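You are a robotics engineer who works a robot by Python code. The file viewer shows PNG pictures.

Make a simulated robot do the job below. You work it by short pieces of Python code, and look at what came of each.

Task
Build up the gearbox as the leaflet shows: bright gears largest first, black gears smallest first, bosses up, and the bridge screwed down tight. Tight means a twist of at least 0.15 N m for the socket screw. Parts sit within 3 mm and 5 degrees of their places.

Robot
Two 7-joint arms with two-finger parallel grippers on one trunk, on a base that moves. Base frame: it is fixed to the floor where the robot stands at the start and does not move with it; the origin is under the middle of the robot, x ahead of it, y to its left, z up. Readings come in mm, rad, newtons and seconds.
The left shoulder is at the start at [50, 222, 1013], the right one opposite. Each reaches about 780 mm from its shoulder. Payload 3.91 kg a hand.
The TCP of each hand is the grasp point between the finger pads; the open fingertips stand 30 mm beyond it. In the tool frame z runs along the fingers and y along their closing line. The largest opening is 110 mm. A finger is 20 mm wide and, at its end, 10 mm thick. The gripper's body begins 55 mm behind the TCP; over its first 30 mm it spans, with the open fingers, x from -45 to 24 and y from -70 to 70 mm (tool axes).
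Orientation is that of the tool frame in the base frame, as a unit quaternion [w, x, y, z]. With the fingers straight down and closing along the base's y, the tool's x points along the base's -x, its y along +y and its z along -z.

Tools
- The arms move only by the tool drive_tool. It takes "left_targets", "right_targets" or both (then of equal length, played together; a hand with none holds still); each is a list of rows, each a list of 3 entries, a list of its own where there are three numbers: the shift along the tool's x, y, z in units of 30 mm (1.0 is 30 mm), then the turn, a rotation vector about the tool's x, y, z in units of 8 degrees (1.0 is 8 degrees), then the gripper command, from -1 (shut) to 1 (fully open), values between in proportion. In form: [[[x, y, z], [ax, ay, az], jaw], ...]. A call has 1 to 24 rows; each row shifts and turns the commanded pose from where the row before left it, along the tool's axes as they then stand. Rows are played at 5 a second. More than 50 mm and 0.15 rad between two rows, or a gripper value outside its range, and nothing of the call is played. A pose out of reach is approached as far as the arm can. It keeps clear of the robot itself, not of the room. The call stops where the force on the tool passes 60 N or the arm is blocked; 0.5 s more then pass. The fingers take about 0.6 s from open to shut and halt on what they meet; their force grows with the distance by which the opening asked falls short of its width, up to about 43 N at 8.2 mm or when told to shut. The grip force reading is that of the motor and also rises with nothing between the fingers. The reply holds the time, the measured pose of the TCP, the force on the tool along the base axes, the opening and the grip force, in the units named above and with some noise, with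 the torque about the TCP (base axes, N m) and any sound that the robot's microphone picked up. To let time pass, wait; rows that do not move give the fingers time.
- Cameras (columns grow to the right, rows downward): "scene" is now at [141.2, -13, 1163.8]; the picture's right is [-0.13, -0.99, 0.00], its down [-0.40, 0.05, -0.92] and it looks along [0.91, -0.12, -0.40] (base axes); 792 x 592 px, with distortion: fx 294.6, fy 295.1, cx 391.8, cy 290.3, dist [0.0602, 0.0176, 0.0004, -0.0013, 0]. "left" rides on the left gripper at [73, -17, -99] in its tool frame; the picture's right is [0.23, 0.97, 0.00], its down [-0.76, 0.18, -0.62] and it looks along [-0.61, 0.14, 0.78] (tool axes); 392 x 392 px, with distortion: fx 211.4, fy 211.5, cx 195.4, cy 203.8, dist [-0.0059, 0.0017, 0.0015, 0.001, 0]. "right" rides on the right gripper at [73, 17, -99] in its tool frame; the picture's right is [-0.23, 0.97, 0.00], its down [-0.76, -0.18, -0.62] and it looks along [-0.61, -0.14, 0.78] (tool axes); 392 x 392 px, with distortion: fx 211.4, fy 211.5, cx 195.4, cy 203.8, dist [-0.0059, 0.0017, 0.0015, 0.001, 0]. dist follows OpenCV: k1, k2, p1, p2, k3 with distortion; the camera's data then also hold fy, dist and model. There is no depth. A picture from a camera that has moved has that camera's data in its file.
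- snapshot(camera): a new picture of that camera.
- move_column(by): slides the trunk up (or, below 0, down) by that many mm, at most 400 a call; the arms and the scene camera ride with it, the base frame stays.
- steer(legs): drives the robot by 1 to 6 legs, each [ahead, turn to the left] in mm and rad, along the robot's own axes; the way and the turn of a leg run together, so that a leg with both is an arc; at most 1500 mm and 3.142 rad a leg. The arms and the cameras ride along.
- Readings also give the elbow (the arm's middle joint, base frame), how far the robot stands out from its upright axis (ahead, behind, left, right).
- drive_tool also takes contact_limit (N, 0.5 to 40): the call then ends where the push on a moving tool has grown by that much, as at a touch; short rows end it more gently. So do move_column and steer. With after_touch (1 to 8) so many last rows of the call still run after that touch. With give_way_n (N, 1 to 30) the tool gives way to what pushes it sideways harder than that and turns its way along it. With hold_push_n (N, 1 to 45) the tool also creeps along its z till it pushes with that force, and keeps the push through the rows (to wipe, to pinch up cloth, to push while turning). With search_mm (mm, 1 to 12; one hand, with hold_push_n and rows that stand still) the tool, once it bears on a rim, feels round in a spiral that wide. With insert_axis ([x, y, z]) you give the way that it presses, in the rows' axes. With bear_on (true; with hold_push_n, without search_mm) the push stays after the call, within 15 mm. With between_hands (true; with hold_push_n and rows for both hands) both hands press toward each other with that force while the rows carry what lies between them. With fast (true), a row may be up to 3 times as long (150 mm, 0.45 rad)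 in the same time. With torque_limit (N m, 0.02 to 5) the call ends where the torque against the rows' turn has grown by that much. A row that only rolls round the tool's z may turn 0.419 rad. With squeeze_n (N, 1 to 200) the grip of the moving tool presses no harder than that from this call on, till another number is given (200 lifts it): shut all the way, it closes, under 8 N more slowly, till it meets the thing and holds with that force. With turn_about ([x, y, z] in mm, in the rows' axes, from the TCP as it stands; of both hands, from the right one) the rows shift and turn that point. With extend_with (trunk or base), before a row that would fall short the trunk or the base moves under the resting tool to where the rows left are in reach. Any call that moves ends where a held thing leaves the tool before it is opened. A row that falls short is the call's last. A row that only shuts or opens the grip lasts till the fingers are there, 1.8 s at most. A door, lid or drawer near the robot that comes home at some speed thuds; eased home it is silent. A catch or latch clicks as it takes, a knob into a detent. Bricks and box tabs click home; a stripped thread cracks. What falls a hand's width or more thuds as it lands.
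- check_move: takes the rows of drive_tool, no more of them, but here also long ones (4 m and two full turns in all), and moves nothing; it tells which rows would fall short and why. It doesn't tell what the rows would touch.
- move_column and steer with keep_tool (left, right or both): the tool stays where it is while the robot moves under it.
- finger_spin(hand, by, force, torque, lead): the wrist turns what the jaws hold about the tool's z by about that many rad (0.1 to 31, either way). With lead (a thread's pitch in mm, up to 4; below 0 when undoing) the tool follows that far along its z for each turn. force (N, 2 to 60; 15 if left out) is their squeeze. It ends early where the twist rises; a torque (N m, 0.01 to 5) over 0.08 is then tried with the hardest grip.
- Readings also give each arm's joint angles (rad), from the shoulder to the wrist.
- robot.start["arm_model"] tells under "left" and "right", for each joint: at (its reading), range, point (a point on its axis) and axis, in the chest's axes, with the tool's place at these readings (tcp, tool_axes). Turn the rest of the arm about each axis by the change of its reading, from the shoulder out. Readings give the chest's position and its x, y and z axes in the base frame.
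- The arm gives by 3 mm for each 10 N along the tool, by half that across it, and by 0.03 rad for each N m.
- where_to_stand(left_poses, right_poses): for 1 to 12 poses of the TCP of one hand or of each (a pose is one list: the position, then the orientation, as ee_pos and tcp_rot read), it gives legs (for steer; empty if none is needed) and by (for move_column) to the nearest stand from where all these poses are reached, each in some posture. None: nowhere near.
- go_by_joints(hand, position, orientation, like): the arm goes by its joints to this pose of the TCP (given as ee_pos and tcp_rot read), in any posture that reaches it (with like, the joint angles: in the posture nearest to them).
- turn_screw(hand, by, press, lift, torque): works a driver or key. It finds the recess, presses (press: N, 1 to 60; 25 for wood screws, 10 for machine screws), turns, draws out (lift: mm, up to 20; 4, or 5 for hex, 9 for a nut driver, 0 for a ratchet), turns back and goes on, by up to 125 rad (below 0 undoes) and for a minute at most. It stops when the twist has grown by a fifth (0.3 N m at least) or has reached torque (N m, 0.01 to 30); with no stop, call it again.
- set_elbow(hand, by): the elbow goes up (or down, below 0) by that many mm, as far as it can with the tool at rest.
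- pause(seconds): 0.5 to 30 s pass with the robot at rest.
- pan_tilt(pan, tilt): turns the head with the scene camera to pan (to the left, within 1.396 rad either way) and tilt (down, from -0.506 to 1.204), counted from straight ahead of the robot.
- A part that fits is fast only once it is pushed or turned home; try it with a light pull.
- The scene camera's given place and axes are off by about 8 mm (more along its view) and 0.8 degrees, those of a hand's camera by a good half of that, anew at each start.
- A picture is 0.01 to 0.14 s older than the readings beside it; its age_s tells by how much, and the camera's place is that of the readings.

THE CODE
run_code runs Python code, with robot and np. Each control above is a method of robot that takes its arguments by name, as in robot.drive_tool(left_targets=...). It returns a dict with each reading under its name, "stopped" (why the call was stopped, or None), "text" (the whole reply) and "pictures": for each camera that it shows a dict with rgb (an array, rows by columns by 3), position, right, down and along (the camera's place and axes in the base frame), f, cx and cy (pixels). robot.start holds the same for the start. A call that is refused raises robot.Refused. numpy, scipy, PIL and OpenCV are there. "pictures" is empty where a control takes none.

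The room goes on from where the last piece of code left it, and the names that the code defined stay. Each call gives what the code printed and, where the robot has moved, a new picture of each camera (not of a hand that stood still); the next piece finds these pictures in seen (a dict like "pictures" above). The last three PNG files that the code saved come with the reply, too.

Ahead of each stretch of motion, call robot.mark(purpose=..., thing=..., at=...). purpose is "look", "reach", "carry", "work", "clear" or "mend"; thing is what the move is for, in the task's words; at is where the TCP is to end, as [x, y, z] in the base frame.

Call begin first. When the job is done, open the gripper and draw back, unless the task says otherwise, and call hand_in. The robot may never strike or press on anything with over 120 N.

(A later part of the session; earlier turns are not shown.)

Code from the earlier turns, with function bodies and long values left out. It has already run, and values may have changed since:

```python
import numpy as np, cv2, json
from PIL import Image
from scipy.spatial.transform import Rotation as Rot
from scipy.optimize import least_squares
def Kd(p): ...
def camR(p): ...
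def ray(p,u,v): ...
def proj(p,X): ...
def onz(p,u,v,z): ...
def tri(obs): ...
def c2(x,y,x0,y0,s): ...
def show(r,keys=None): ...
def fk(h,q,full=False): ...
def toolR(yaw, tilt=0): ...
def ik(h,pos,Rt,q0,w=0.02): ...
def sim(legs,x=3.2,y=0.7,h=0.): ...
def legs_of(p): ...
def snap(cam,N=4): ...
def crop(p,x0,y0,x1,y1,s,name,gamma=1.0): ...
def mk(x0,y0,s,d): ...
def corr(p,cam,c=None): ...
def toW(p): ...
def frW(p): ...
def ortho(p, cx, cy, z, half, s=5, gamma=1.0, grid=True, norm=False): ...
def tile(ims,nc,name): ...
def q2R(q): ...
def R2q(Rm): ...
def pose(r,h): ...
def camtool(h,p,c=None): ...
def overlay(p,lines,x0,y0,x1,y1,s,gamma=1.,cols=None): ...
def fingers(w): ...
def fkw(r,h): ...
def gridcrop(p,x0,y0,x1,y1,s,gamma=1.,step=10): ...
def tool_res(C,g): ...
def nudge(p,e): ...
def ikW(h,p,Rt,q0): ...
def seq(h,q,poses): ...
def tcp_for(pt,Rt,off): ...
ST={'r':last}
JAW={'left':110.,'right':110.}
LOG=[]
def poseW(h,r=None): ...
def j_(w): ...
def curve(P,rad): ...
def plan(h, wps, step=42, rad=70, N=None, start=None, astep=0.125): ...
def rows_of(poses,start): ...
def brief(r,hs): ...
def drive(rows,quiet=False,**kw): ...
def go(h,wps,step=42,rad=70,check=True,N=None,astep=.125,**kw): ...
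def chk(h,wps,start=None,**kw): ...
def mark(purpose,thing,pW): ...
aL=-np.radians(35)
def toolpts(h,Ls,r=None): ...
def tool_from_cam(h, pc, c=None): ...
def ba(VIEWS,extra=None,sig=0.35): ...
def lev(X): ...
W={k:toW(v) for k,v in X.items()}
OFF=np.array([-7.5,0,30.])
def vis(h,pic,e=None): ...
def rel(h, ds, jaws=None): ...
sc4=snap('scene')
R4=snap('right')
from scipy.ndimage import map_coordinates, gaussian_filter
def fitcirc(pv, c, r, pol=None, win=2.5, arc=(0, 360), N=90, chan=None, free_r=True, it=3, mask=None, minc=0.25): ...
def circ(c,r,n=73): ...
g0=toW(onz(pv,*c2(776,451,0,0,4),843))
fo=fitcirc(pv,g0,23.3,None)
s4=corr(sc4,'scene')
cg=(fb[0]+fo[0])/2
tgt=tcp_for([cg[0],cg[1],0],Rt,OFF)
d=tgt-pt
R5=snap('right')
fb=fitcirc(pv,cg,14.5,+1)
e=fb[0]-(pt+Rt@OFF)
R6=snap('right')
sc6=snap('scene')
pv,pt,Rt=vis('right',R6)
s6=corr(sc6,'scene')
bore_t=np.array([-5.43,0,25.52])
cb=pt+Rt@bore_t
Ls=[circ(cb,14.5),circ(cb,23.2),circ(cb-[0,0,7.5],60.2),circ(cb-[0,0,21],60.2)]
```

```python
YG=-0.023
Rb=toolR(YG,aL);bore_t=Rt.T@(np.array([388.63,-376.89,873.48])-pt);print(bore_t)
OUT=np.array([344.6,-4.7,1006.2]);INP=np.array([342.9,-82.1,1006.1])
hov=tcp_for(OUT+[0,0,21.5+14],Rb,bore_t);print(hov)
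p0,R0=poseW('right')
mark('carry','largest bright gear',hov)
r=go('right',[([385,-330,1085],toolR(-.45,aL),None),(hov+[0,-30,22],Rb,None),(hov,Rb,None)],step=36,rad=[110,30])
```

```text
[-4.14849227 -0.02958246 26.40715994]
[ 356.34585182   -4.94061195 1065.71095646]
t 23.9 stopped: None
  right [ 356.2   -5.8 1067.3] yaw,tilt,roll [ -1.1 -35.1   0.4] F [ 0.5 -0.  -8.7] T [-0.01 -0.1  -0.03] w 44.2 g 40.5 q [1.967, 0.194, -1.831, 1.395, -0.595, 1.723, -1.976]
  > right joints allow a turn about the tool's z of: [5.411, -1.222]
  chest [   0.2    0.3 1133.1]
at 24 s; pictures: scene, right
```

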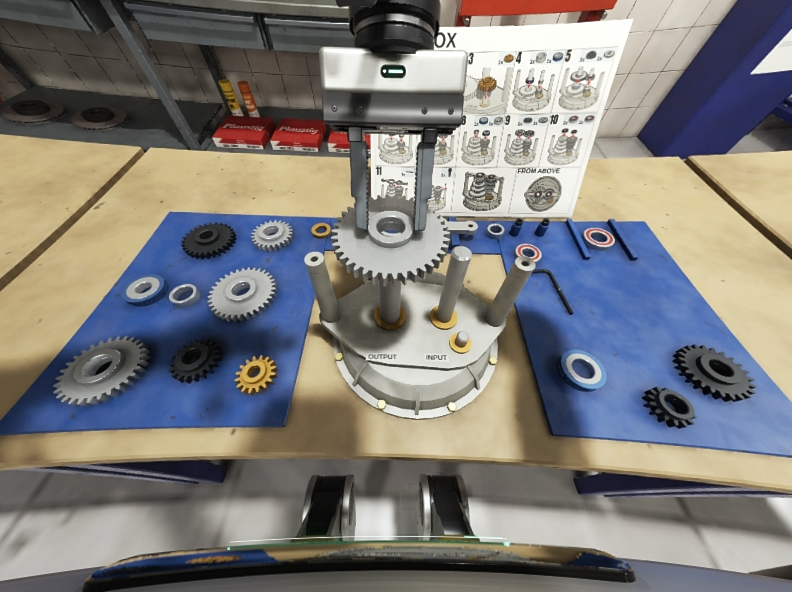

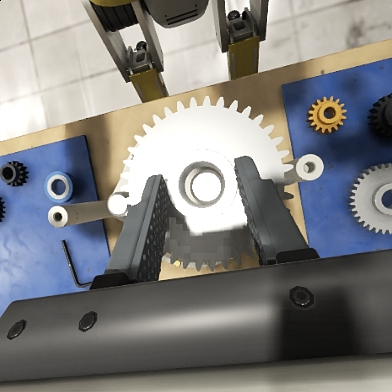

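```python
R7=snap('right');sc7=snap('scene');pv,pt,Rt=vis('right',R7);s7=corr(sc7,'scene')
cb=pt+Rt@bore_t;print(pt,cb,'cam',toW(pv['position']))
fb=fitcirc(pv,cb,14.8,+1);print('hand',fb);print('scene',fitcirc(s7,cb,14.3,+1))
fL=fitcirc(pv,W['postL'],11,-1,win=3);fR=fitcirc(pv,W['postR'],11,-1,win=3);fLh=fitcirc(pv,W['postL'],4,1);fRh=fitcirc(pv,W['postR'],4,1)
print(fL,fLh,W['postL']);print(fR,fRh,W['postR'])
print('scene posts',fitcirc(s7,W['postL'],4,1),fitcirc(s7,W['postR'],4,1))
Ls=[circ(fb[0],14.8),circ(OUT,11.8),circ(INP,8.8),circ(W['postL'],11),circ(W['postR'],11),circ(cb-[0,0,7.5],60.2)]
tile([overlay(pv,Ls,40,140,340,250,5,1.5),np.hstack([crop(pv,170,150,240,220,8,None,2.),overlay(s7,Ls,320,190,470,290,5.6)])],1,'a.png')
```

```text
[ 357.60305993   -5.85382388 1067.65809637] [ 345.86972787   -5.5141135  1043.64221673] cam [ 349.94868109    7.2687537  1179.93327819]
hand (array([ 343.97423221,   -5.31219967, 1043.64221673]), np.float64(14.990658478403775), 0.10031211884266078, 90)
scene (array([ 343.15825341,   -5.88606363, 1043.64221673]), np.float64(12.06677690222185), 0.28500380240271284, 75)
(array([347.0834829 ,  82.34605601, 989.40214764]), np.float64(10.980882288320567), 0.10321628300041752, 90) (array([347.00480496,  81.65872456, 989.40214764]), np.float64(4.579589090965551), 0.12312686491891256, 90) [346.94050108  82.12454396 989.40214764]
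(array([ 341.30708616, -158.293203  ,  989.21636292]), np.float64(10.965333299605687), 0.1029332823548863, 81) (array([ 341.47908498, -158.50161826,  989.21636292]), np.float64(4.818675519791821), 0.135204029767523, 90) [ 341.44935418 -155.68657046  989.21636292]
scene posts (array([346.85204187,  81.6552434 , 989.40214764]), np.float64(3.9642055908902183), 0.10059994337148037, 90) (array([ 341.17707204, -155.37383114,  989.21636292]), np.float64(3.9581196208345677), 0.11595059093121707, 90)
at 24 s; pictures: a.png
```

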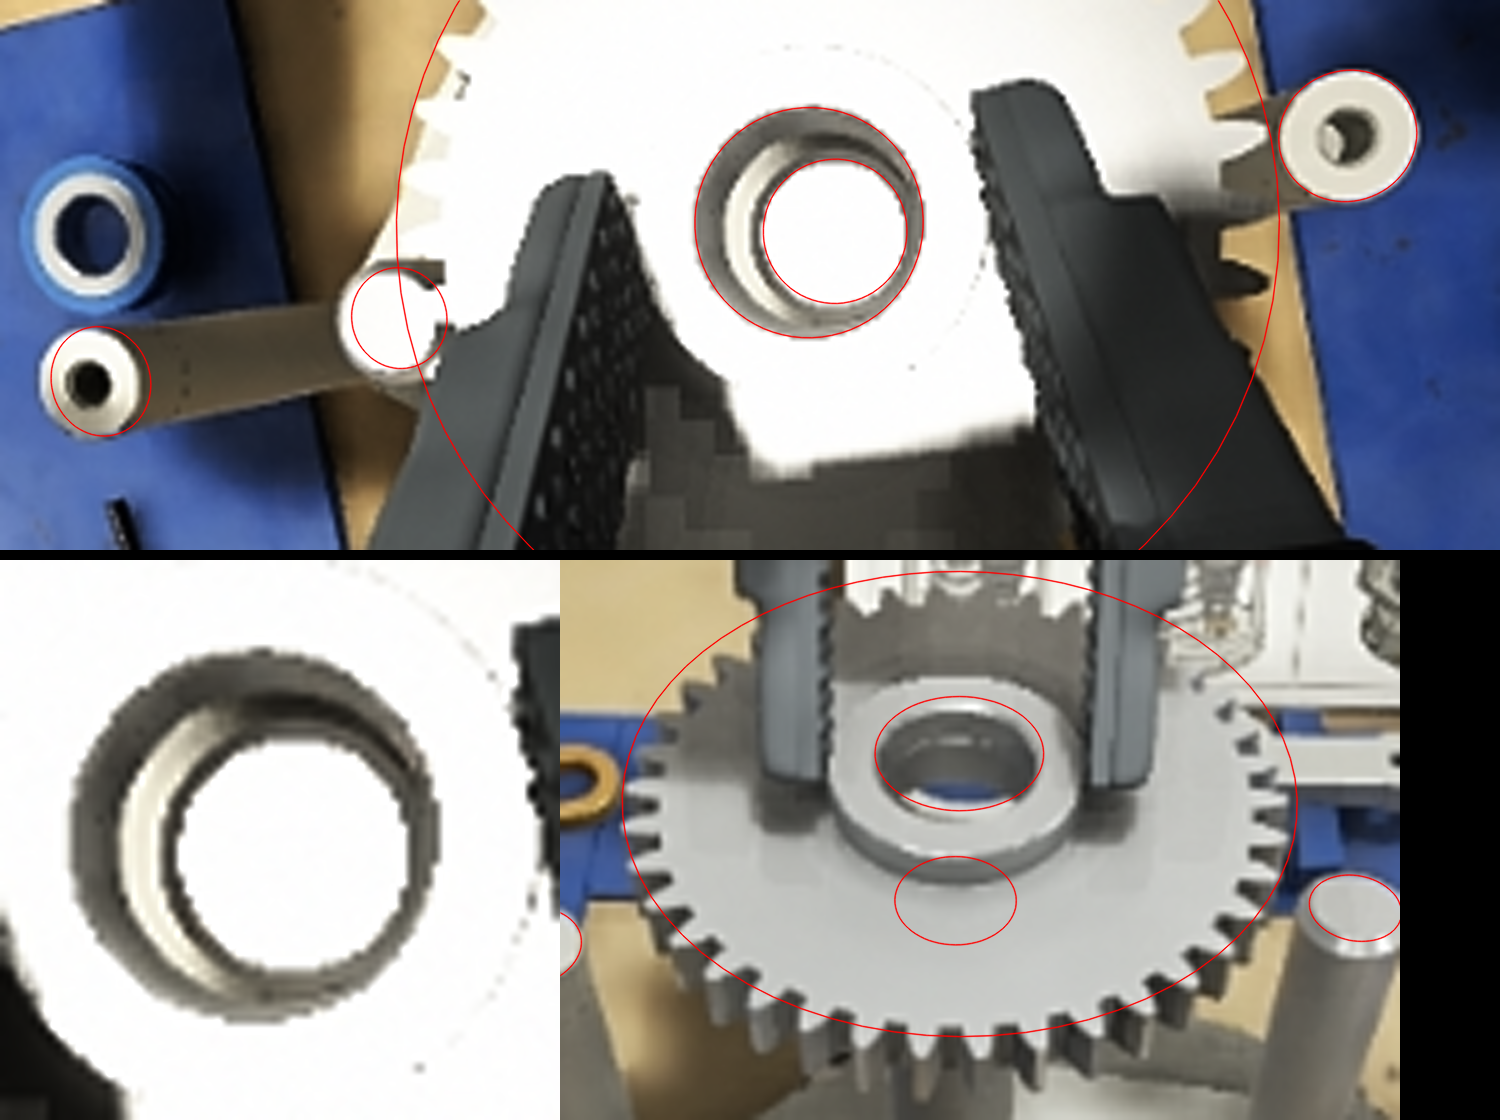

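```python
fs=fitcirc(pv,OUT+[0,0,2],11.8,-1,win=1.5);print(fs)
d=fs[0]-fb[0];d[2]=0;print(d)
mark('carry','largest bright gear',pt+d-[0,0,149])
r=drive({'right':rel('right',[d+[0,0,-5]]+[[0,0,-5]]*9)},contact_limit=8)
```

```text
(array([ 345.1055932,   -4.9026207, 1008.2      ]), np.float64(11.767244908581034), 0.10264125339378616, 90)
[1.131361   0.40957897 0.        ]
t 25.6 stopped: stopped in row 6 (right hand): the force on the tool changed by as much as was asked; the commanded pose now lies on the row's line, as far along as the tool got
  right [ 357.1   -4.9 1047.4] yaw,tilt,roll [ -1.1 -35.    0.3] F [-0.1  0.2 -8.9] T [-0.03 -0.11  0.04] w 44.2 g 40.6 q [1.929, 0.194, -1.84, 1.407, -0.628, 1.693, -1.981]
  > right joints allow a turn about the tool's z of: [5.411, -1.222]
  > stopped in row 6 (right hand): the force on the tool changed by as much as was asked; the commanded pose now lies on the row's line, as far along as the tool got
  chest [   0.2    0.3 1133.1]
at 26 s; pictures: scene, right
```

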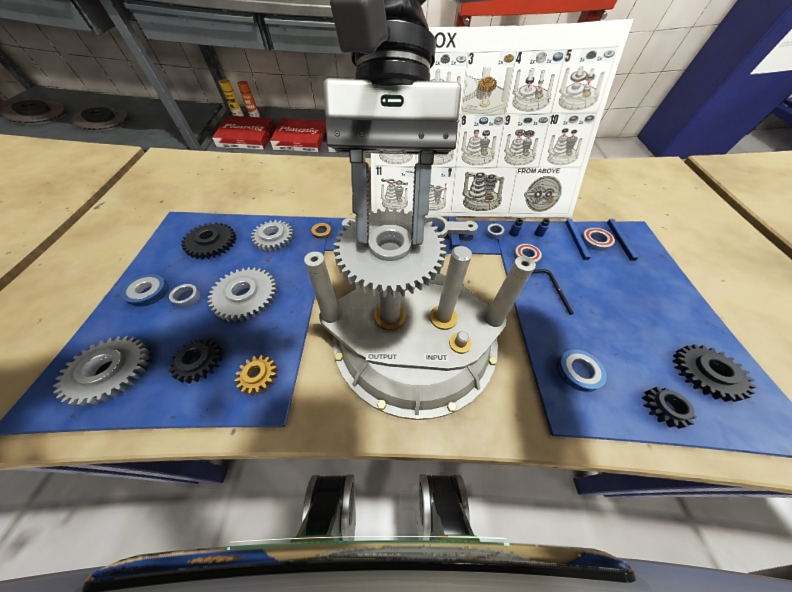

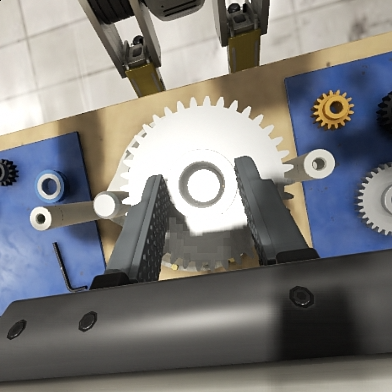

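```python
R8=snap('right');sc8=snap('scene');pv,pt,Rt=vis('right',R8);s8=corr(sc8,'scene')
cb=pt+Rt@bore_t;print(pt,cb)
fb=fitcirc(pv,cb,14.8,+1);print('hand',fb)
fs=fitcirc(pv,OUT+[0,0,2],11.8,-1,win=1.5);print(fs)
Ls=[circ(fb[0],14.8),circ(OUT+[0,0,2],11.8),circ(fb[0]-[0,0,7.5],60.2)]
tile([np.hstack([crop(pv,170,150,240,220,10,None,2.),crop(pv,100,80,320,300,700/220,None,2.)]),np.hstack([overlay(s8,Ls,320,195,470,305,5),crop(s7,320,180,470,290,5,None)])],1,'a.png')
```

```text
[ 357.63578052   -4.54561334 1048.17292128] [ 345.89011768   -4.22921848 1024.16275139]
hand (array([ 343.99576398,   -4.01785825, 1024.16275139]), np.float64(15.014515560292311), 0.09972712577597864, 90)
(array([ 344.39974246,   -4.24832541, 1008.2       ]), np.float64(11.7043104179489), 0.09885436361910127, 90)
at 26 s; pictures: a.png
```

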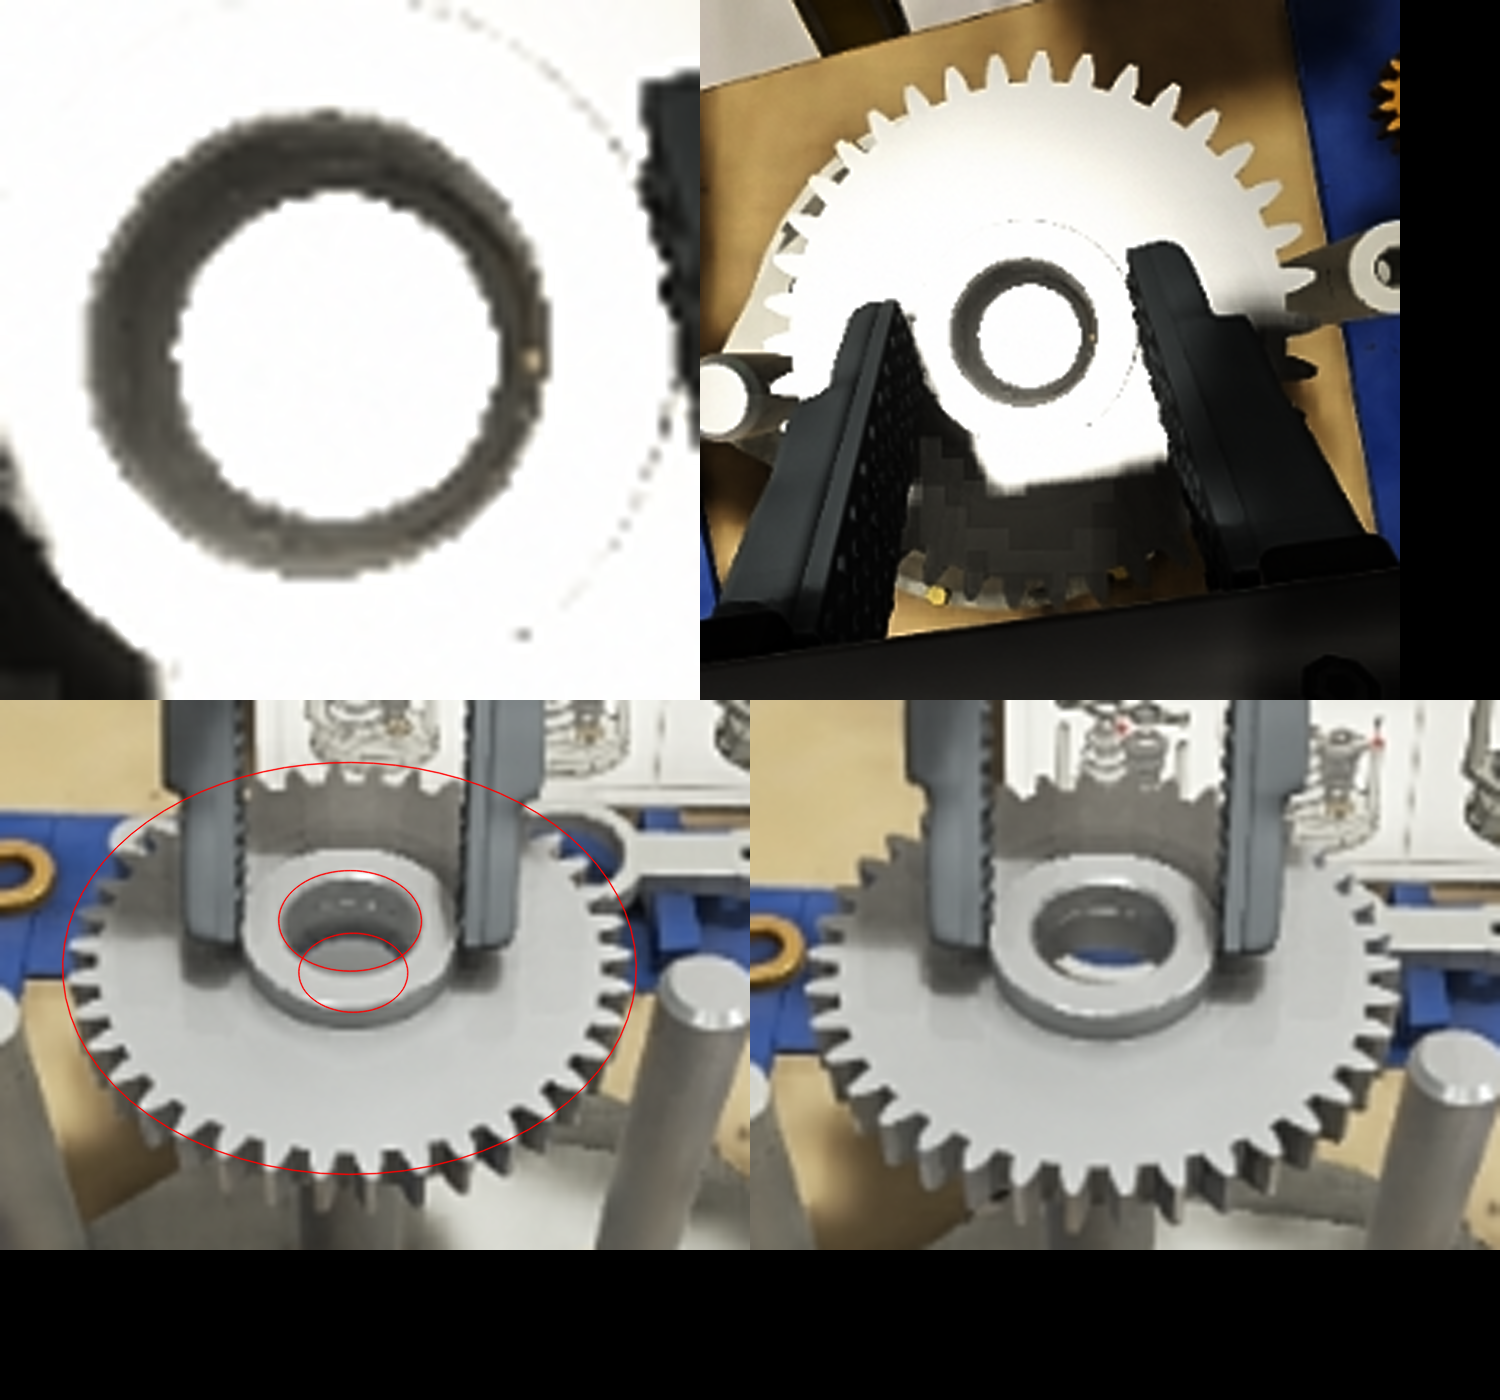

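```python
r=drive({'right':rel('right',[[.3,-.2,-4]]+[[0,0,-5]]*12)},contact_limit=14)
```

```text
t 28.7 stopped: None
  right [356.2  -6.  982.9] yaw,tilt,roll [ -1.2 -35.   -0.1] F [ 2.5 -4.8 -7.2] T [-0.17 -0.14  0.05] w 44.2 g 41.1 q [1.831, 0.183, -1.908, 1.433, -0.71, 1.583, -2.016]
  > right joints allow a turn about the tool's z of: [5.411, -1.222]
  chest [   0.6   -1.5 1132.9]
at 29 s; pictures: scene, right
```

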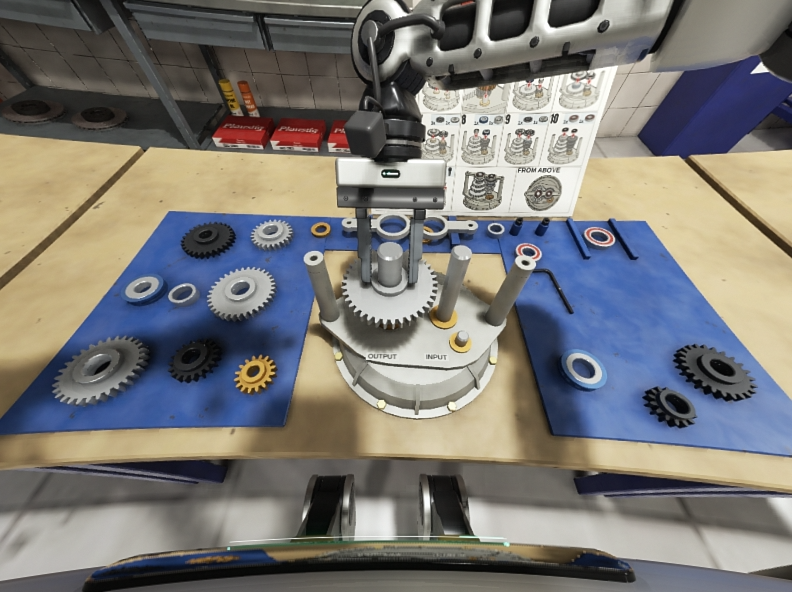

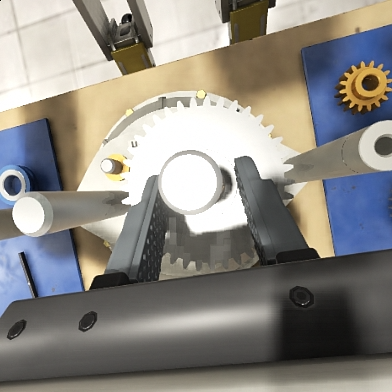

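```python
r=drive({'right':rel('right',[[.25,-.5,-5],[.2,-.4,-5]]+[[0,0,-5]]*12+[[0,0,-3]]*3)},contact_limit=11)
```

```text
t 32.4 stopped: stopped in row 16 (right hand): the force on the tool changed by as much as was asked; the commanded pose now lies on the row's line, as far along as the tool got
  right [358.5  -5.5 918.4] yaw,tilt,roll [ -1.1 -35.4  -0. ] F [-0.8 -3.6 -7.1] T [-0.01 -0.06  0.02] w 44.2 g 40.9 q [1.719, 0.159, -1.972, 1.403, -0.782, 1.496, -2.068]
  > right joints allow a turn about the tool's z of: [5.411, -1.047]
  > stopped in row 16 (right hand): the force on the tool changed by as much as was asked; the commanded pose now lies on the row's line, as far along as the tool got
  chest [  -1.4   -1.9 1129.3]
at 32 s; pictures: scene, right
```

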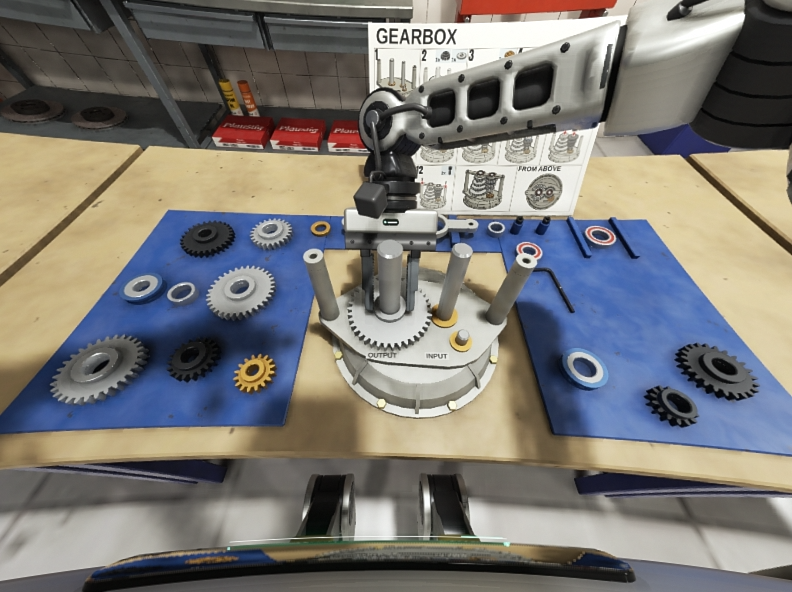

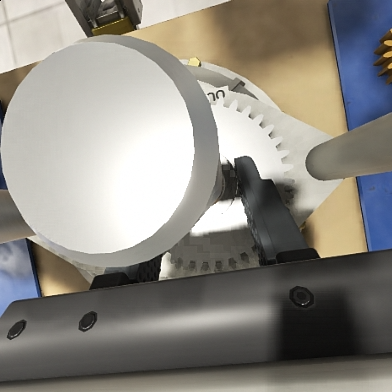

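```python
p0,R0=poseW('right');SEAT_TCP=p0.copy()
mark('clear','largest bright gear',p0+[40,0,130])
r=drive({'right':rel('right',[[0,0,-.7],[0,0,0]],[58,58])},quiet=True);brief(r,['right'])
p0,R0=poseW('right')
Ra=toolR(-.35,aL);pre=tcp_for([237.8,-360.8,838+50],Ra,OFF)
wps=[(p0+[45,0,80],None,58),(p0+[50,-30,150],None,58),([320,-300,1060],Ra,50),(pre,Ra,48)]
poses,st=plan('right',wps,rad=[50,50,120]);print(len(poses));print(np.array([p for p,_,_ in poses]).round(0))
chk('right',wps,rad=[50,50,120])
```

```text
t 34.0 stopped: None
  right [355.7  -5.6 916.7] yaw,tilt,roll [ -1.1 -35.    0.1] F [-1.   0.3  3.2] T [-0.09  0.07 -0.01] w 58.2 g 0.1 q [1.719, 0.162, -1.972, 1.415, -0.789, 1.485, -2.061]
  > right joints allow a turn about the tool's z of: [5.411, -1.047]
  chest [  -1.7   -1.6 1129.5]
15
[[ 366.   -6.  935.]
 [ 386.   -6.  972.]
 [ 400.  -13. 1010.]
 [ 403.  -31. 1048.]
 [ 395.  -67. 1065.]
 [ 383. -106. 1065.]
 [ 370. -146. 1064.]
 [ 357. -186. 1063.]
 [ 343. -225. 1059.]
 [ 327. -262. 1047.]
 [ 310. -294. 1027.]
 [ 292. -321. 1001.]
 [ 274. -341.  969.]
 [ 257. -357.  934.]
 [ 248. -365.  917.]]
15 every row is in reach
at 34 s; pictures: scene, right
```

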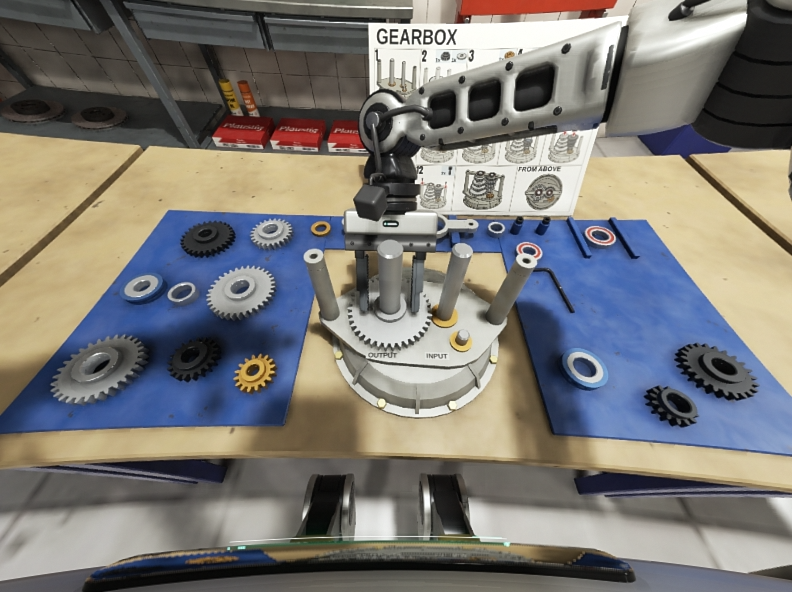

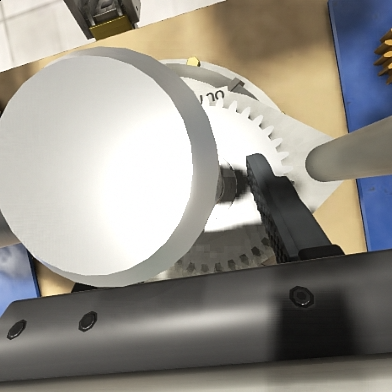

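```python
mark('reach','smallest black gear',pre)
r=go('right',wps,rad=[50,50,120],check=False)
```

```text
t 37.6 stopped: None
  right [ 245.2 -364.3  914.2] yaw,tilt,roll [-20.3 -34.9   0. ] F [-0.1  0.7  0.7] T [-0.    0.03  0.  ] w 48.2 g 0.0 q [1.881, 1.496, -2.098, 1.988, -1.182, 1.773, -2.292]
  > right joints allow a turn about the tool's z of: [5.236, -0.698]
  chest [  -1.5   -1.6 1128.9]
at 38 s; pictures: scene, right
```

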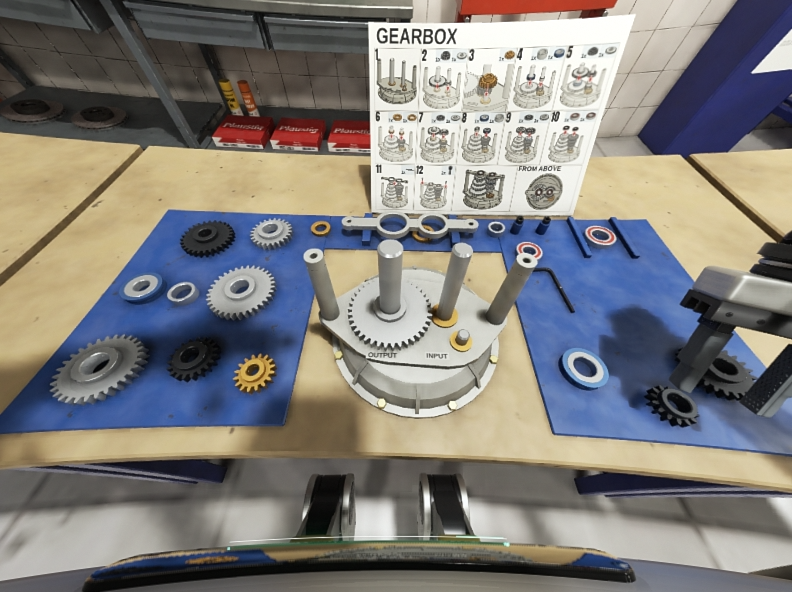

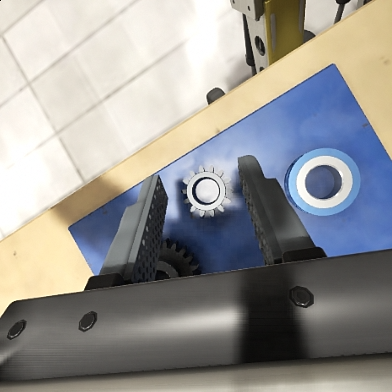

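```python
MOD=77.5*2/54
NT={'bri1':40,'bri2':35,'bri3':30,'bri4':25,'blk1':14,'blk2':19,'blk3':24,'blk4':29,'brass':17}
def samp(pv,P,chan=None):
    g=np.asarray(pv['rgb'],float);g=g.mean(2) if chan is None else g@np.array(chan,float)
    uv=proj(pv,frW(P.reshape(-1,3)));return map_coordinates(g,[uv[:,1],uv[:,0]],order=1,mode='nearest').reshape(P.shape[:-1])
def phase(pv,c,N,arc=(0,360),sign=1,chan=None,rs=None):
    rp=N*MOD/2;rs=np.array([-1.2,0,1.2]) if rs is None else np.array(rs)
    th=np.radians(np.concatenate([np.arange(a,b,.5) for a,b in np.atleast_2d(arc)]));U=np.c_[np.cos(th),np.sin(th),0*th]
    I=samp(pv,np.array(c,float)+U[:,None,:]*(rp+rs)[None,:,None],chan).mean(1)*sign
    I=I-gaussian_filter(I,360/N/.5*.6,mode='nearest')
    z=(I*np.exp(1j*N*th)).mean();return float(np.degrees(np.angle(z))/N%(360/N)),float(abs(z)/np.sqrt((I*I).mean()/2+1e-9))
def teeth(c,N,ph):
    rp=N*MOD/2;return [frW(np.array(c,float)+np.outer([rp-3.2,rp+2.9],[np.cos(a),np.sin(a),0])) for a in np.radians(ph+np.arange(N)*360/N)]
def orthoL(pv,c,half,s,Ls,gamma=1.):
    im=ortho(pv,c[0],c[1],c[2],half,s,gamma,grid=False)
    for l in Ls:
        w=toW(l);uv=np.c_[(c[1]-w[:,1]+half)*s-.5,(c[0]-w[:,0]+half)*s-.5]
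        cv2.polylines(im,[np.round(uv*8).astype(np.int32)],False,(255,0,0),1,cv2.LINE_AA,3)
    return im
R9=snap('right');sc9=snap('scene');pv,pt,Rt=vis('right',R9);s9=corr(sc9,'scene')
print('scene posts',fitcirc(s9,W['postL'],4,1),fitcirc(s9,W['postR'],4,1))
c1=np.array([344.5,-4.6,885.5])
for arc in((0,360),(-135,-45),(135,225),(45,135)): print('bri1',arc,phase(s9,c1,40,arc))
g0=toW(onz(pv,207,188,843));fo=fitcirc(pv,g0,16.5,None,win=2);fi=fitcirc(pv,g0,11.8,1,win=2);print(fo,fi)
cg=fi[0];c2_=cg-[0,0,7.5]
for N in(13,14,15): print('blk1',N,phase(pv,c2_,N))
ph1=phase(s9,c1,40)[0];ph2=phase(pv,c2_,14)[0]
tile([orthoL(s9,c1,70,5.4,teeth(c1,40,ph1),1.5),orthoL(pv,c2_,35,10.8,teeth(c2_,14,ph2))],2,'a.png')
```

```text
scene posts (array([346.89406959,  81.67381272, 989.40214764]), np.float64(3.9477836440990424), 0.10814607596493575, 90) (array([ 341.23066629, -155.23576709,  989.21636292]), np.float64(3.9202729192157126), 0.09592704311930578, 90)
bri1 (0, 360) (2.4753947775424083, 0.062067687970829864)
bri1 (-135, -45) (6.645750640182909, 0.3875314361495305)
bri1 (135, 225) (3.22887253827966, 0.6385519511555277)
bri1 (45, 135) (8.598938977346732, 0.590066370692904)
(array([ 236.4281349, -358.904447 ,  843.       ]), np.float64(14.352677647574781), 0.44063585165113217, 78) (array([ 237.8344645 , -360.93617393,  843.        ]), np.float64(12.244605080803048), 0.08858262787245419, 90)
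blk1 13 (8.651197084056252, 0.17308671736875386)
blk1 14 (8.209884877992954, 0.5425340095666275)
blk1 15 (2.0733048658735767, 0.37828102593970414)
at 38 s; pictures: a.png
```

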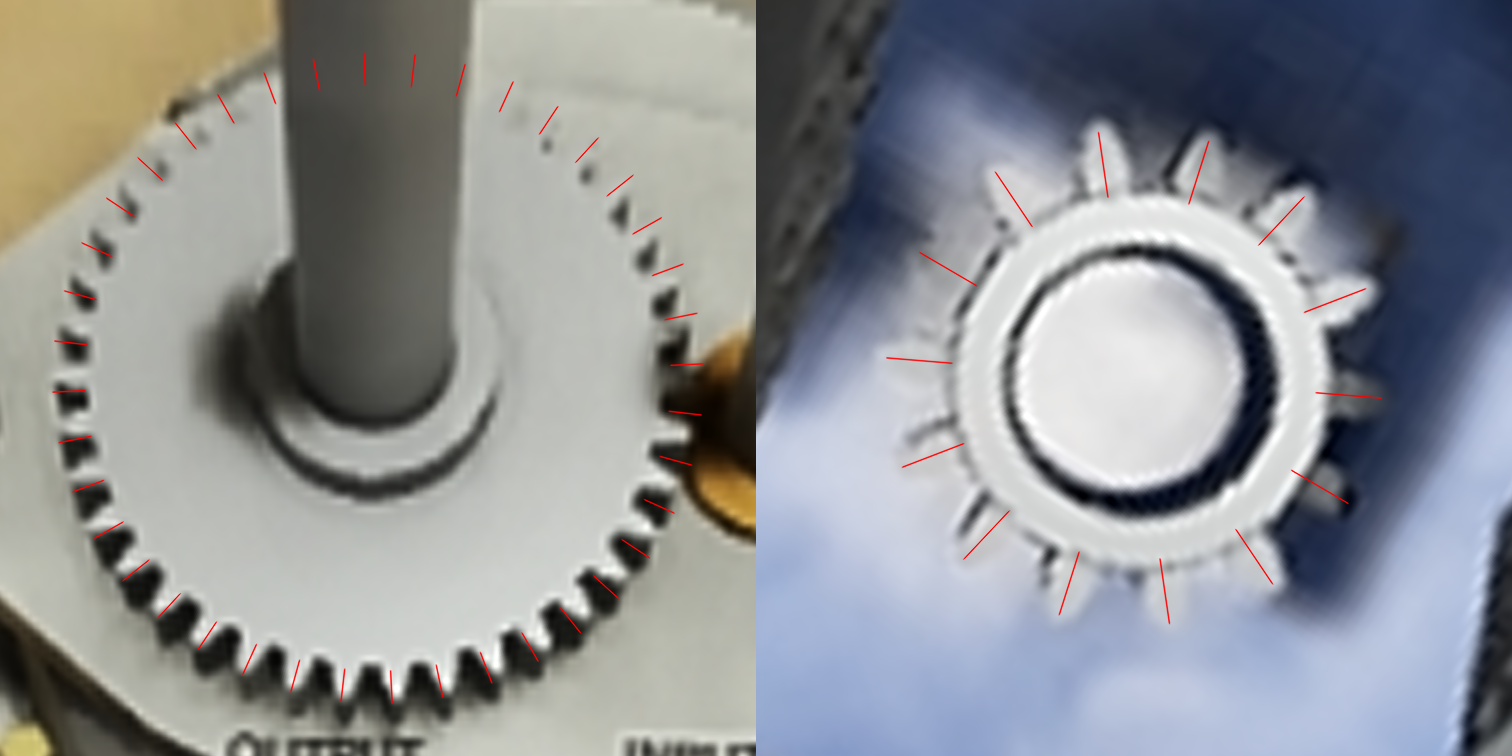

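```python
MOD=3.0
NT={'bri1':38,'bri2':33,'bri3':29,'bri4':24,'blk1':14,'blk2':19,'blk3':23,'blk4':28,'brass':16}
c1=np.array([344.5,-4.6,886.])
for arc in((0,360),(-135,-45),(135,225),(45,135)): print('bri1',arc,phase(s9,c1,38,arc))
ph1=phase(s9,c1,38,(45,315))[0];ph2=phase(pv,c2_,14,(-90,60))[0];print(ph1,ph2,phase(pv,c2_,14,(-200,-90)))
tile([orthoL(s9,c1,70,5.4,teeth(c1,38,ph1),1.5),orthoL(pv,c2_,35,10.8,teeth(c2_,14,ph2),2.5)],2,'a.png')
def mesh_err(phA,NA,cA,phB,NB,cB):
    # degrees that gear B must turn (about +z) to mesh with gear A
    a=np.degrees(np.arctan2(cB[1]-cA[1],cB[0]-cA[0]))
    uA=(phA-a)*NA/360;uB=(phB-(a+180))*NB/360
    e=(0.5-uA-uB+.5)%1-.5
    return e*360/NB
print('turn needed',mesh_err(ph1,38,OUT,ph2,14,INP),'planned yaw change',np.degrees(YG+.354))
```

```text
bri1 (0, 360) (3.6507798936888447, 0.716127947812235)
bri1 (-135, -45) (3.8369837492416963, 0.6120308995684999)
bri1 (135, 225) (3.4359911583646854, 0.9788450284507766)
bri1 (45, 135) (3.9555530393445104, 0.9007184485885551)
3.67415195531968 7.115941148479245 (7.917808608415817, 0.6670009026063675)
turn needed -8.904930089020866 planned yaw change 18.964903018830245
at 38 s; pictures: a.png
```

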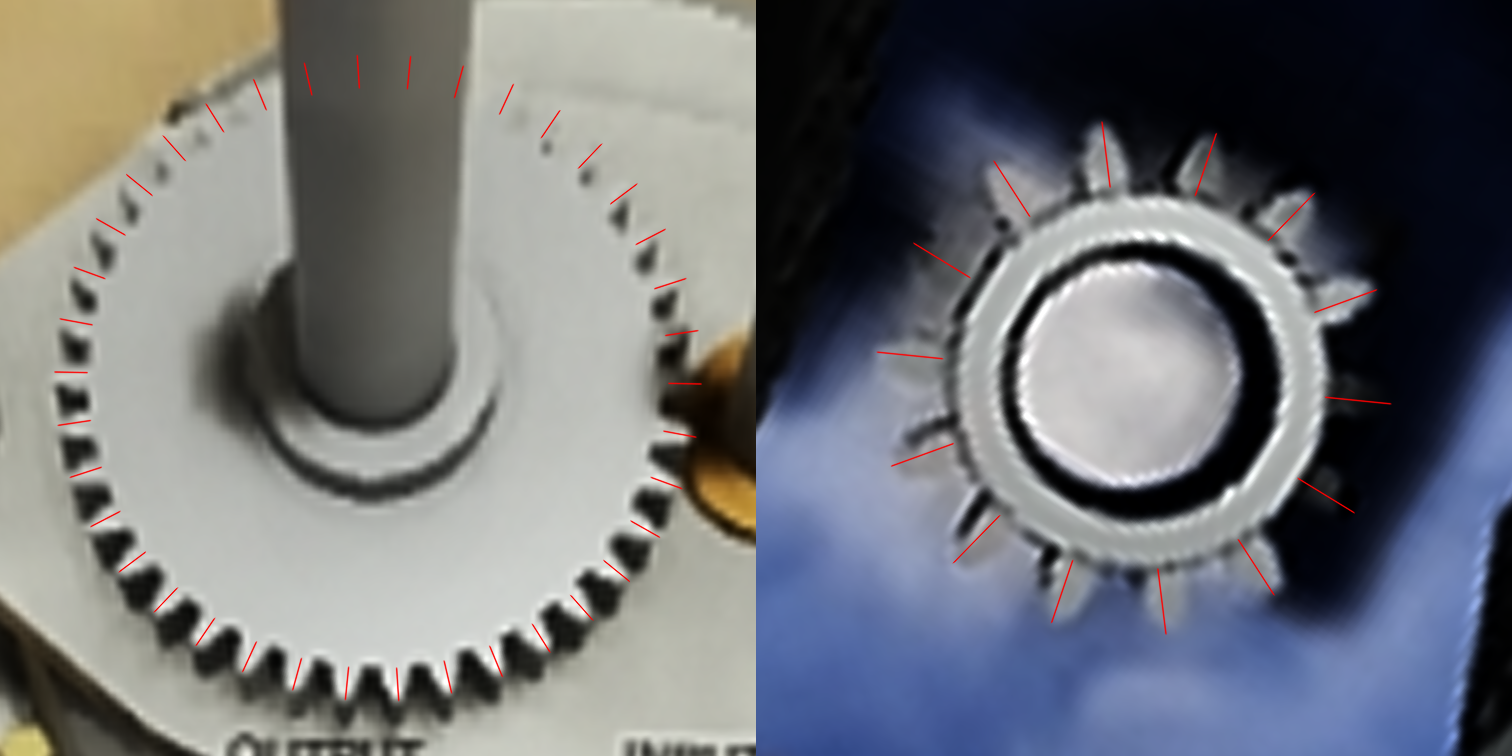

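```python
def descend(h,d,jaw,dyaw=0.,about=None,fr=(.3,.45,.25),lat=(.6,.4,0)):
    # straight way down with the side correction done early; dyaw turns about the vertical through tool point 'about'
    p0,R0=poseW(h);about=np.zeros(3) if about is None else np.array(about,float);poses=[];j0=JAW[h];a=b=0
    for f,l in zip(fr,lat):
        a+=f;b+=l;Rk=Rot.from_euler('z',dyaw*b).as_matrix()@R0
        poses.append((p0+R0@about+np.array([d[0]*b,d[1]*b,d[2]*a])-Rk@about,Rk,j0+(jaw-j0)*a))
    return drive({h:rows_of(poses,(p0,R0))})
def close(h,e=(0,0,0),jaw0=None,**kw):
    e=np.array(e,float);e=e if np.linalg.norm(e)>.7 else e*0
    return drive({h:rel(h,[e,[0,0,0],[0,0,0]],[0 if not e.any() else JAW[h]-4,0,0])},**kw)
d=cg-(pt+Rt@OFF);d[2]=867.4-poseW('right')[0][2];print(d)
mark('reach','smallest black gear',pt+d)
r=descend('right',d,44,np.radians(3.2),OFF)
R10=snap('right',2);pv,pt,Rt=vis('right',R10)
fi=fitcirc(pv,cg,12,1,win=2.5);print(fi);e=fi[0]-(pt+Rt@OFF);e[2]=0;print(e,Rt.T@(fi[0]-pt))
Image.fromarray(overlay(pv,[circ(fi[0],12),circ(fi[0],16.5)],130,120,280,250,6,1.5)).save('a.png')
if np.linalg.norm(e)<2.5 and fi[2]<.3:
    r=close('right',e)
```

```text
[  0.96689705  -2.15339324 -46.8       ]
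t 38.9 stopped: None
  right [ 248.2 -367.2  871. ] yaw,tilt,roll [-17.1 -35.2   0.2] F [-0.  -0.4 -0.7] T [0.   0.   0.03] w 44.4 g 0.1 q [1.77, 1.429, -2.143, 1.934, -1.246, 1.649, -2.388]
  > right joints allow a turn about the tool's z of: [5.411, -0.524]
  chest [  -1.5   -1.6 1128.9]
(array([ 235.41201197, -359.58980743,  843.        ]), np.float64(12.330060109326613), 0.01609469571200428, 90)
[-1.42267663  1.29948254  0.        ] [-5.24593498  0.82182935 29.82430277]
t 39.7 stopped: None
  right [ 247.1 -365.2  870.3] yaw,tilt,roll [-17.  -35.3   0. ] F [ 0.6 -0.5  3.1] T [-0.02  0.02  0.01] w 32.0 g 43.0 q [1.768, 1.428, -2.143, 1.939, -1.246, 1.648, -2.382]
  > right joints allow a turn about the tool's z of: [5.411, -0.524]
  chest [  -1.7   -1.6 1128.9]
at 40 s; pictures: scene, right, a.png
```

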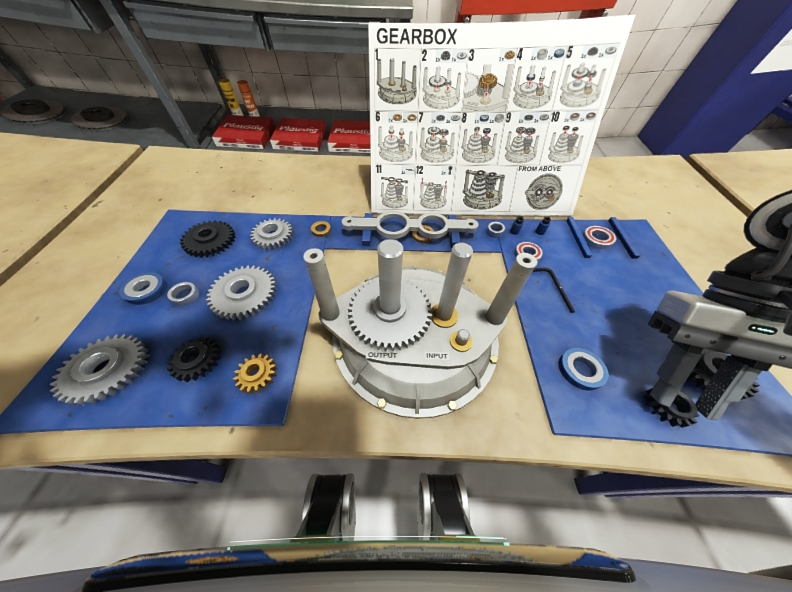

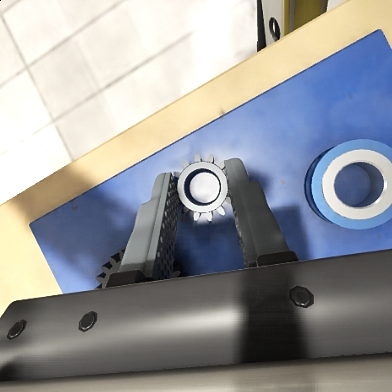

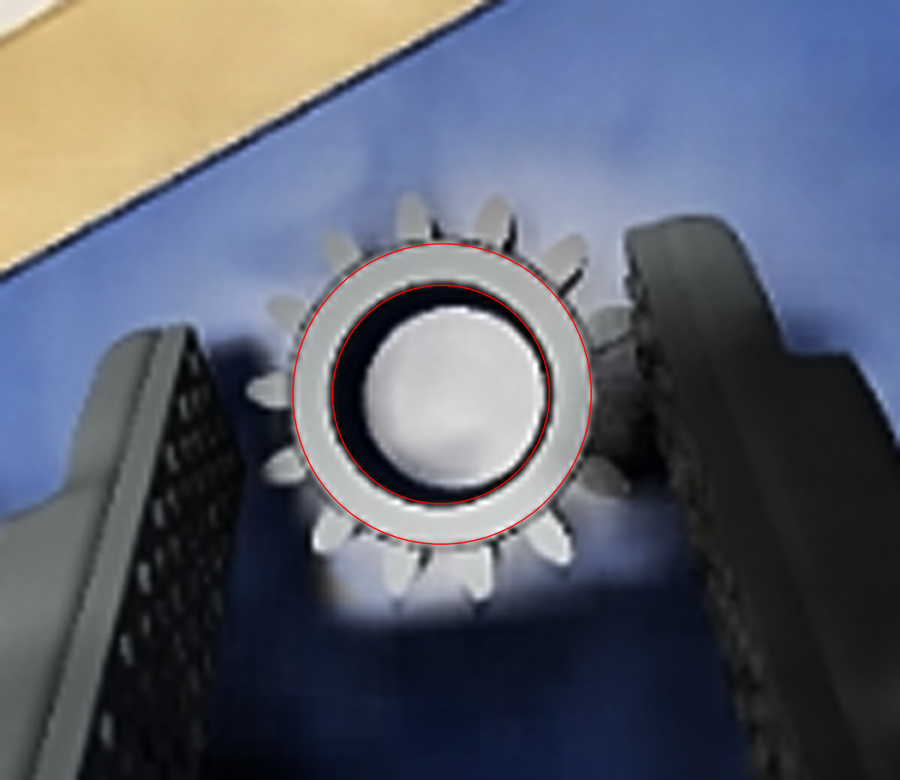

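```python
R11=snap('right');sc11=snap('scene');pv,pt,Rt=vis('right',R11);s11=corr(sc11,'scene')
fi=fitcirc(pv,fi[0],12.3,1,win=2.);print(fi,pt,Rt.T@(fi[0]-pt))
print('fk',toW(fkw(ST['r'],'right')[0]).round(1),[ (toW(fkw(x,'right')[0])-poseW('right',x)[0]).round(1) for x in LOG])
Ls=[frW(np.array(l,float)@Rt.T+pt) for l in fingers(33.5)[:6]]+[circ(fi[0],16.8)]
tile([overlay(s11,Ls,635,365,735,440,8,.45),crop(s11,635,365,735,440,8,None,.45)],2,'a.png')
```

```text
(array([ 237.17536225, -359.74627979,  843.        ]), np.float64(12.370346350923016), 0.019420614263700564, 90) [ 248.72306519 -363.27583899  870.61057138] [-6.02673767 -0.06093809 29.52669305]
fk [ 246.1 -366.5  870.7] [array([ 0.1,  0.5, -0.2]), array([-0.2, -0.1, -0.1]), array([0.1, 0.8, 0.2]), array([ 0.7, -0.2,  1.2]), array([ 0.4,  0.4, -0.3]), array([-1.2, -0.1, -0. ]), array([-0.9,  0.1, -0.5]), array([-0.8, -0. , -0.1]), array([ 0.8, -0.1,  0.8]), array([-2.2, -1. , -0.7]), array([-1. , -0.4, -0. ]), array([-0.9, -1.2,  0.7]), array([-0.9, -0.7, -0.1]), array([-1. , -1.3,  0.4])]
at 40 s; pictures: a.png
```

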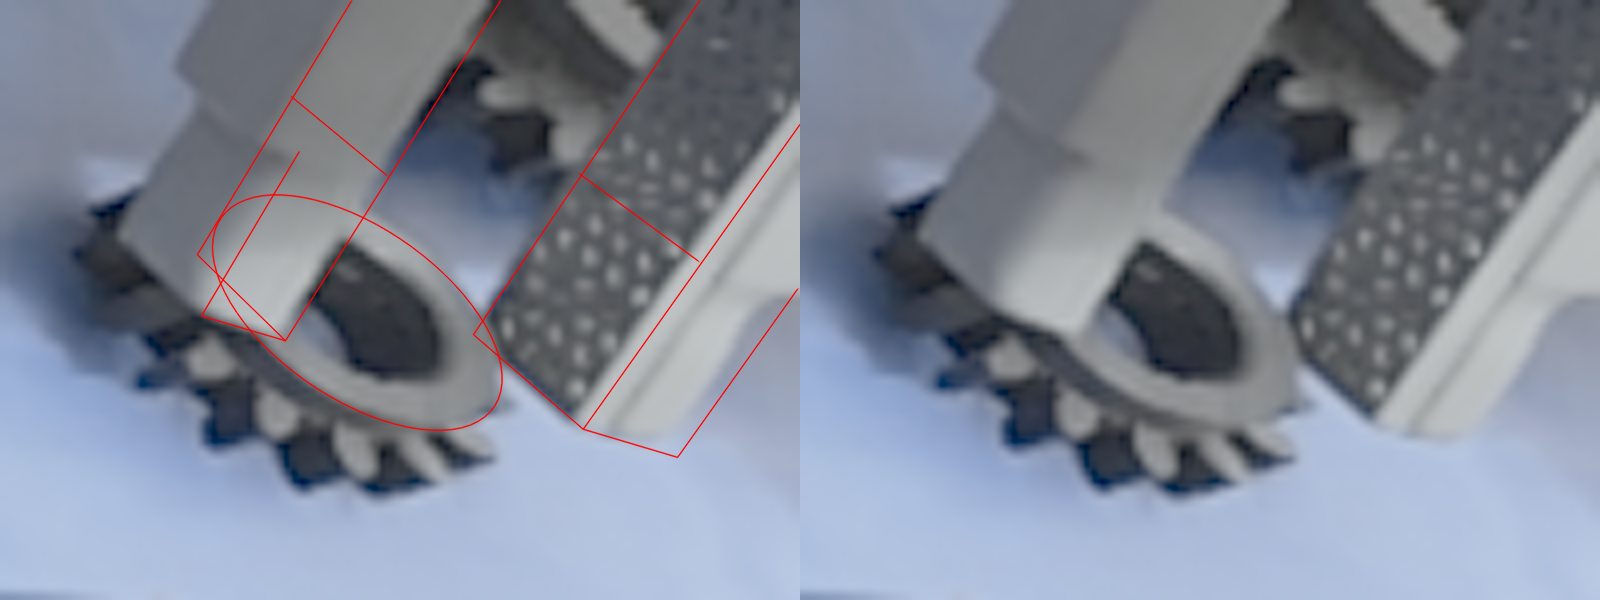

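```python
mark('mend','smallest black gear',pt-[0,0,3.5])
r=drive({'right':rel('right',[[0,0,0],[0,0,0],[0,0,-3.5],[0,0,0]],[39,39,39,39])})
if 865.5<poseW('right')[0][2]<868.6:
    r=close('right')
    R12=snap('right');pv,pt,Rt=vis('right',R12)
    fi=fitcirc(pv,fi[0],12.3,1,win=2.);print(fi,pt,Rt.T@(fi[0]-pt))
```

```text
t 40.9 stopped: None
  right [ 245.8 -364.6  865.5] yaw,tilt,roll [-17.  -35.3   0. ] F [ 0.2 -0.3 -0.1] T [-0.05  0.   -0.03] w 38.8 g 0.0 q [1.758, 1.428, -2.147, 1.939, -1.253, 1.635, -2.386]
  > right joints allow a turn about the tool's z of: [5.411, -0.524]
  chest [  -1.6   -1.7 1128.9]
at 41 s; pictures: scene, right
```

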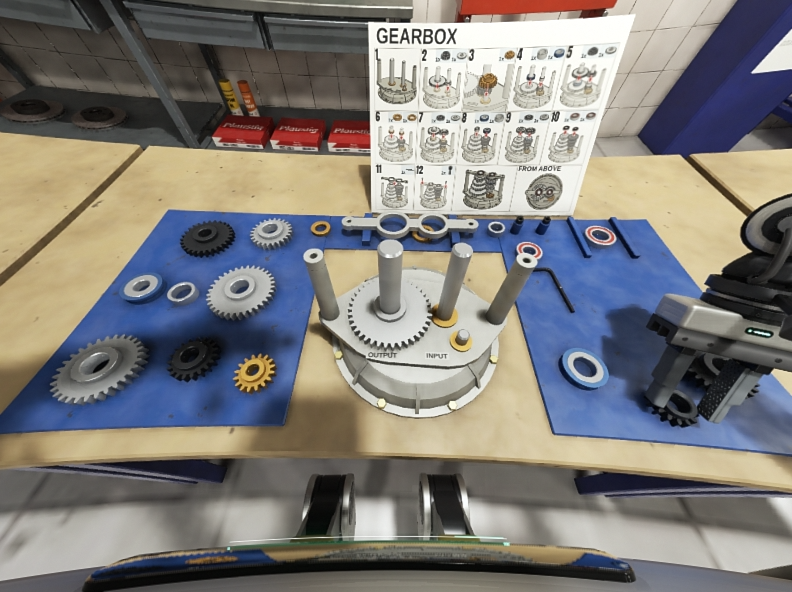

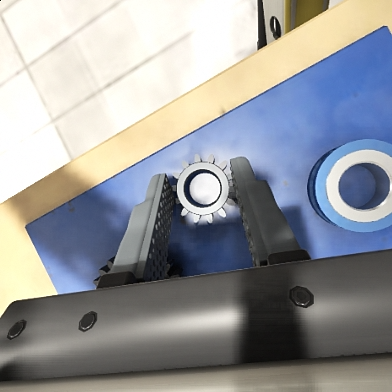

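```python
R12=snap('right',2);pv,pt,Rt=vis('right',R12)
fi=fitcirc(pv,fi[0],12.3,1,win=2.);e=fi[0]-(pt+Rt@OFF);print(fi,pt,e)
e[2]=.9
mark('reach','smallest black gear',pt+e)
r=close('right',e)
R12=snap('right');pv,pt,Rt=vis('right',R12)
fi=fitcirc(pv,fi[0],12.3,1,win=2.);bore_t=Rt.T@(fi[0]-pt);print(fi,pt,bore_t)
ph2=phase(pv,fi[0]-[0,0,7.5],14,[(-70,30),(110,210)]);print(ph2)
Image.fromarray(orthoL(pv,fi[0]-[0,0,7.5],35,10.8,teeth(fi[0]-[0,0,7.5],14,ph2[0]),2.5)).save('a.png')
```

```text
(array([ 235.7093571 , -360.50311216,  843.        ]), np.float64(12.329285147844729), 0.09009203746249028, 90) [ 246.19774124 -364.15292971  866.11079394] [0.13236654 0.32294692 5.74023008]
t 42.1 stopped: None
  right [ 245.9 -364.1  867.7] yaw,tilt,roll [-17.2 -35.2   0. ] F [-0.4 -0.3 -0.5] T [ 0.02  0.02 -0.01] w 32.5 g 43.4 q [1.758, 1.426, -2.147, 1.941, -1.251, 1.634, -2.384]
  > right joints allow a turn about the tool's z of: [5.411, -0.524]
  chest [  -1.6   -1.7 1128.9]
(array([ 237.06718597, -361.31814947,  843.        ]), np.float64(12.453779939118903), 0.013851466770717913, 90) [ 247.46896425 -364.36702607  867.70994563] [-5.33401546 -0.18707591 26.44971332]
(9.05010912146825, 0.43686062802599684)
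at 42 s; pictures: scene, right, a.png
```

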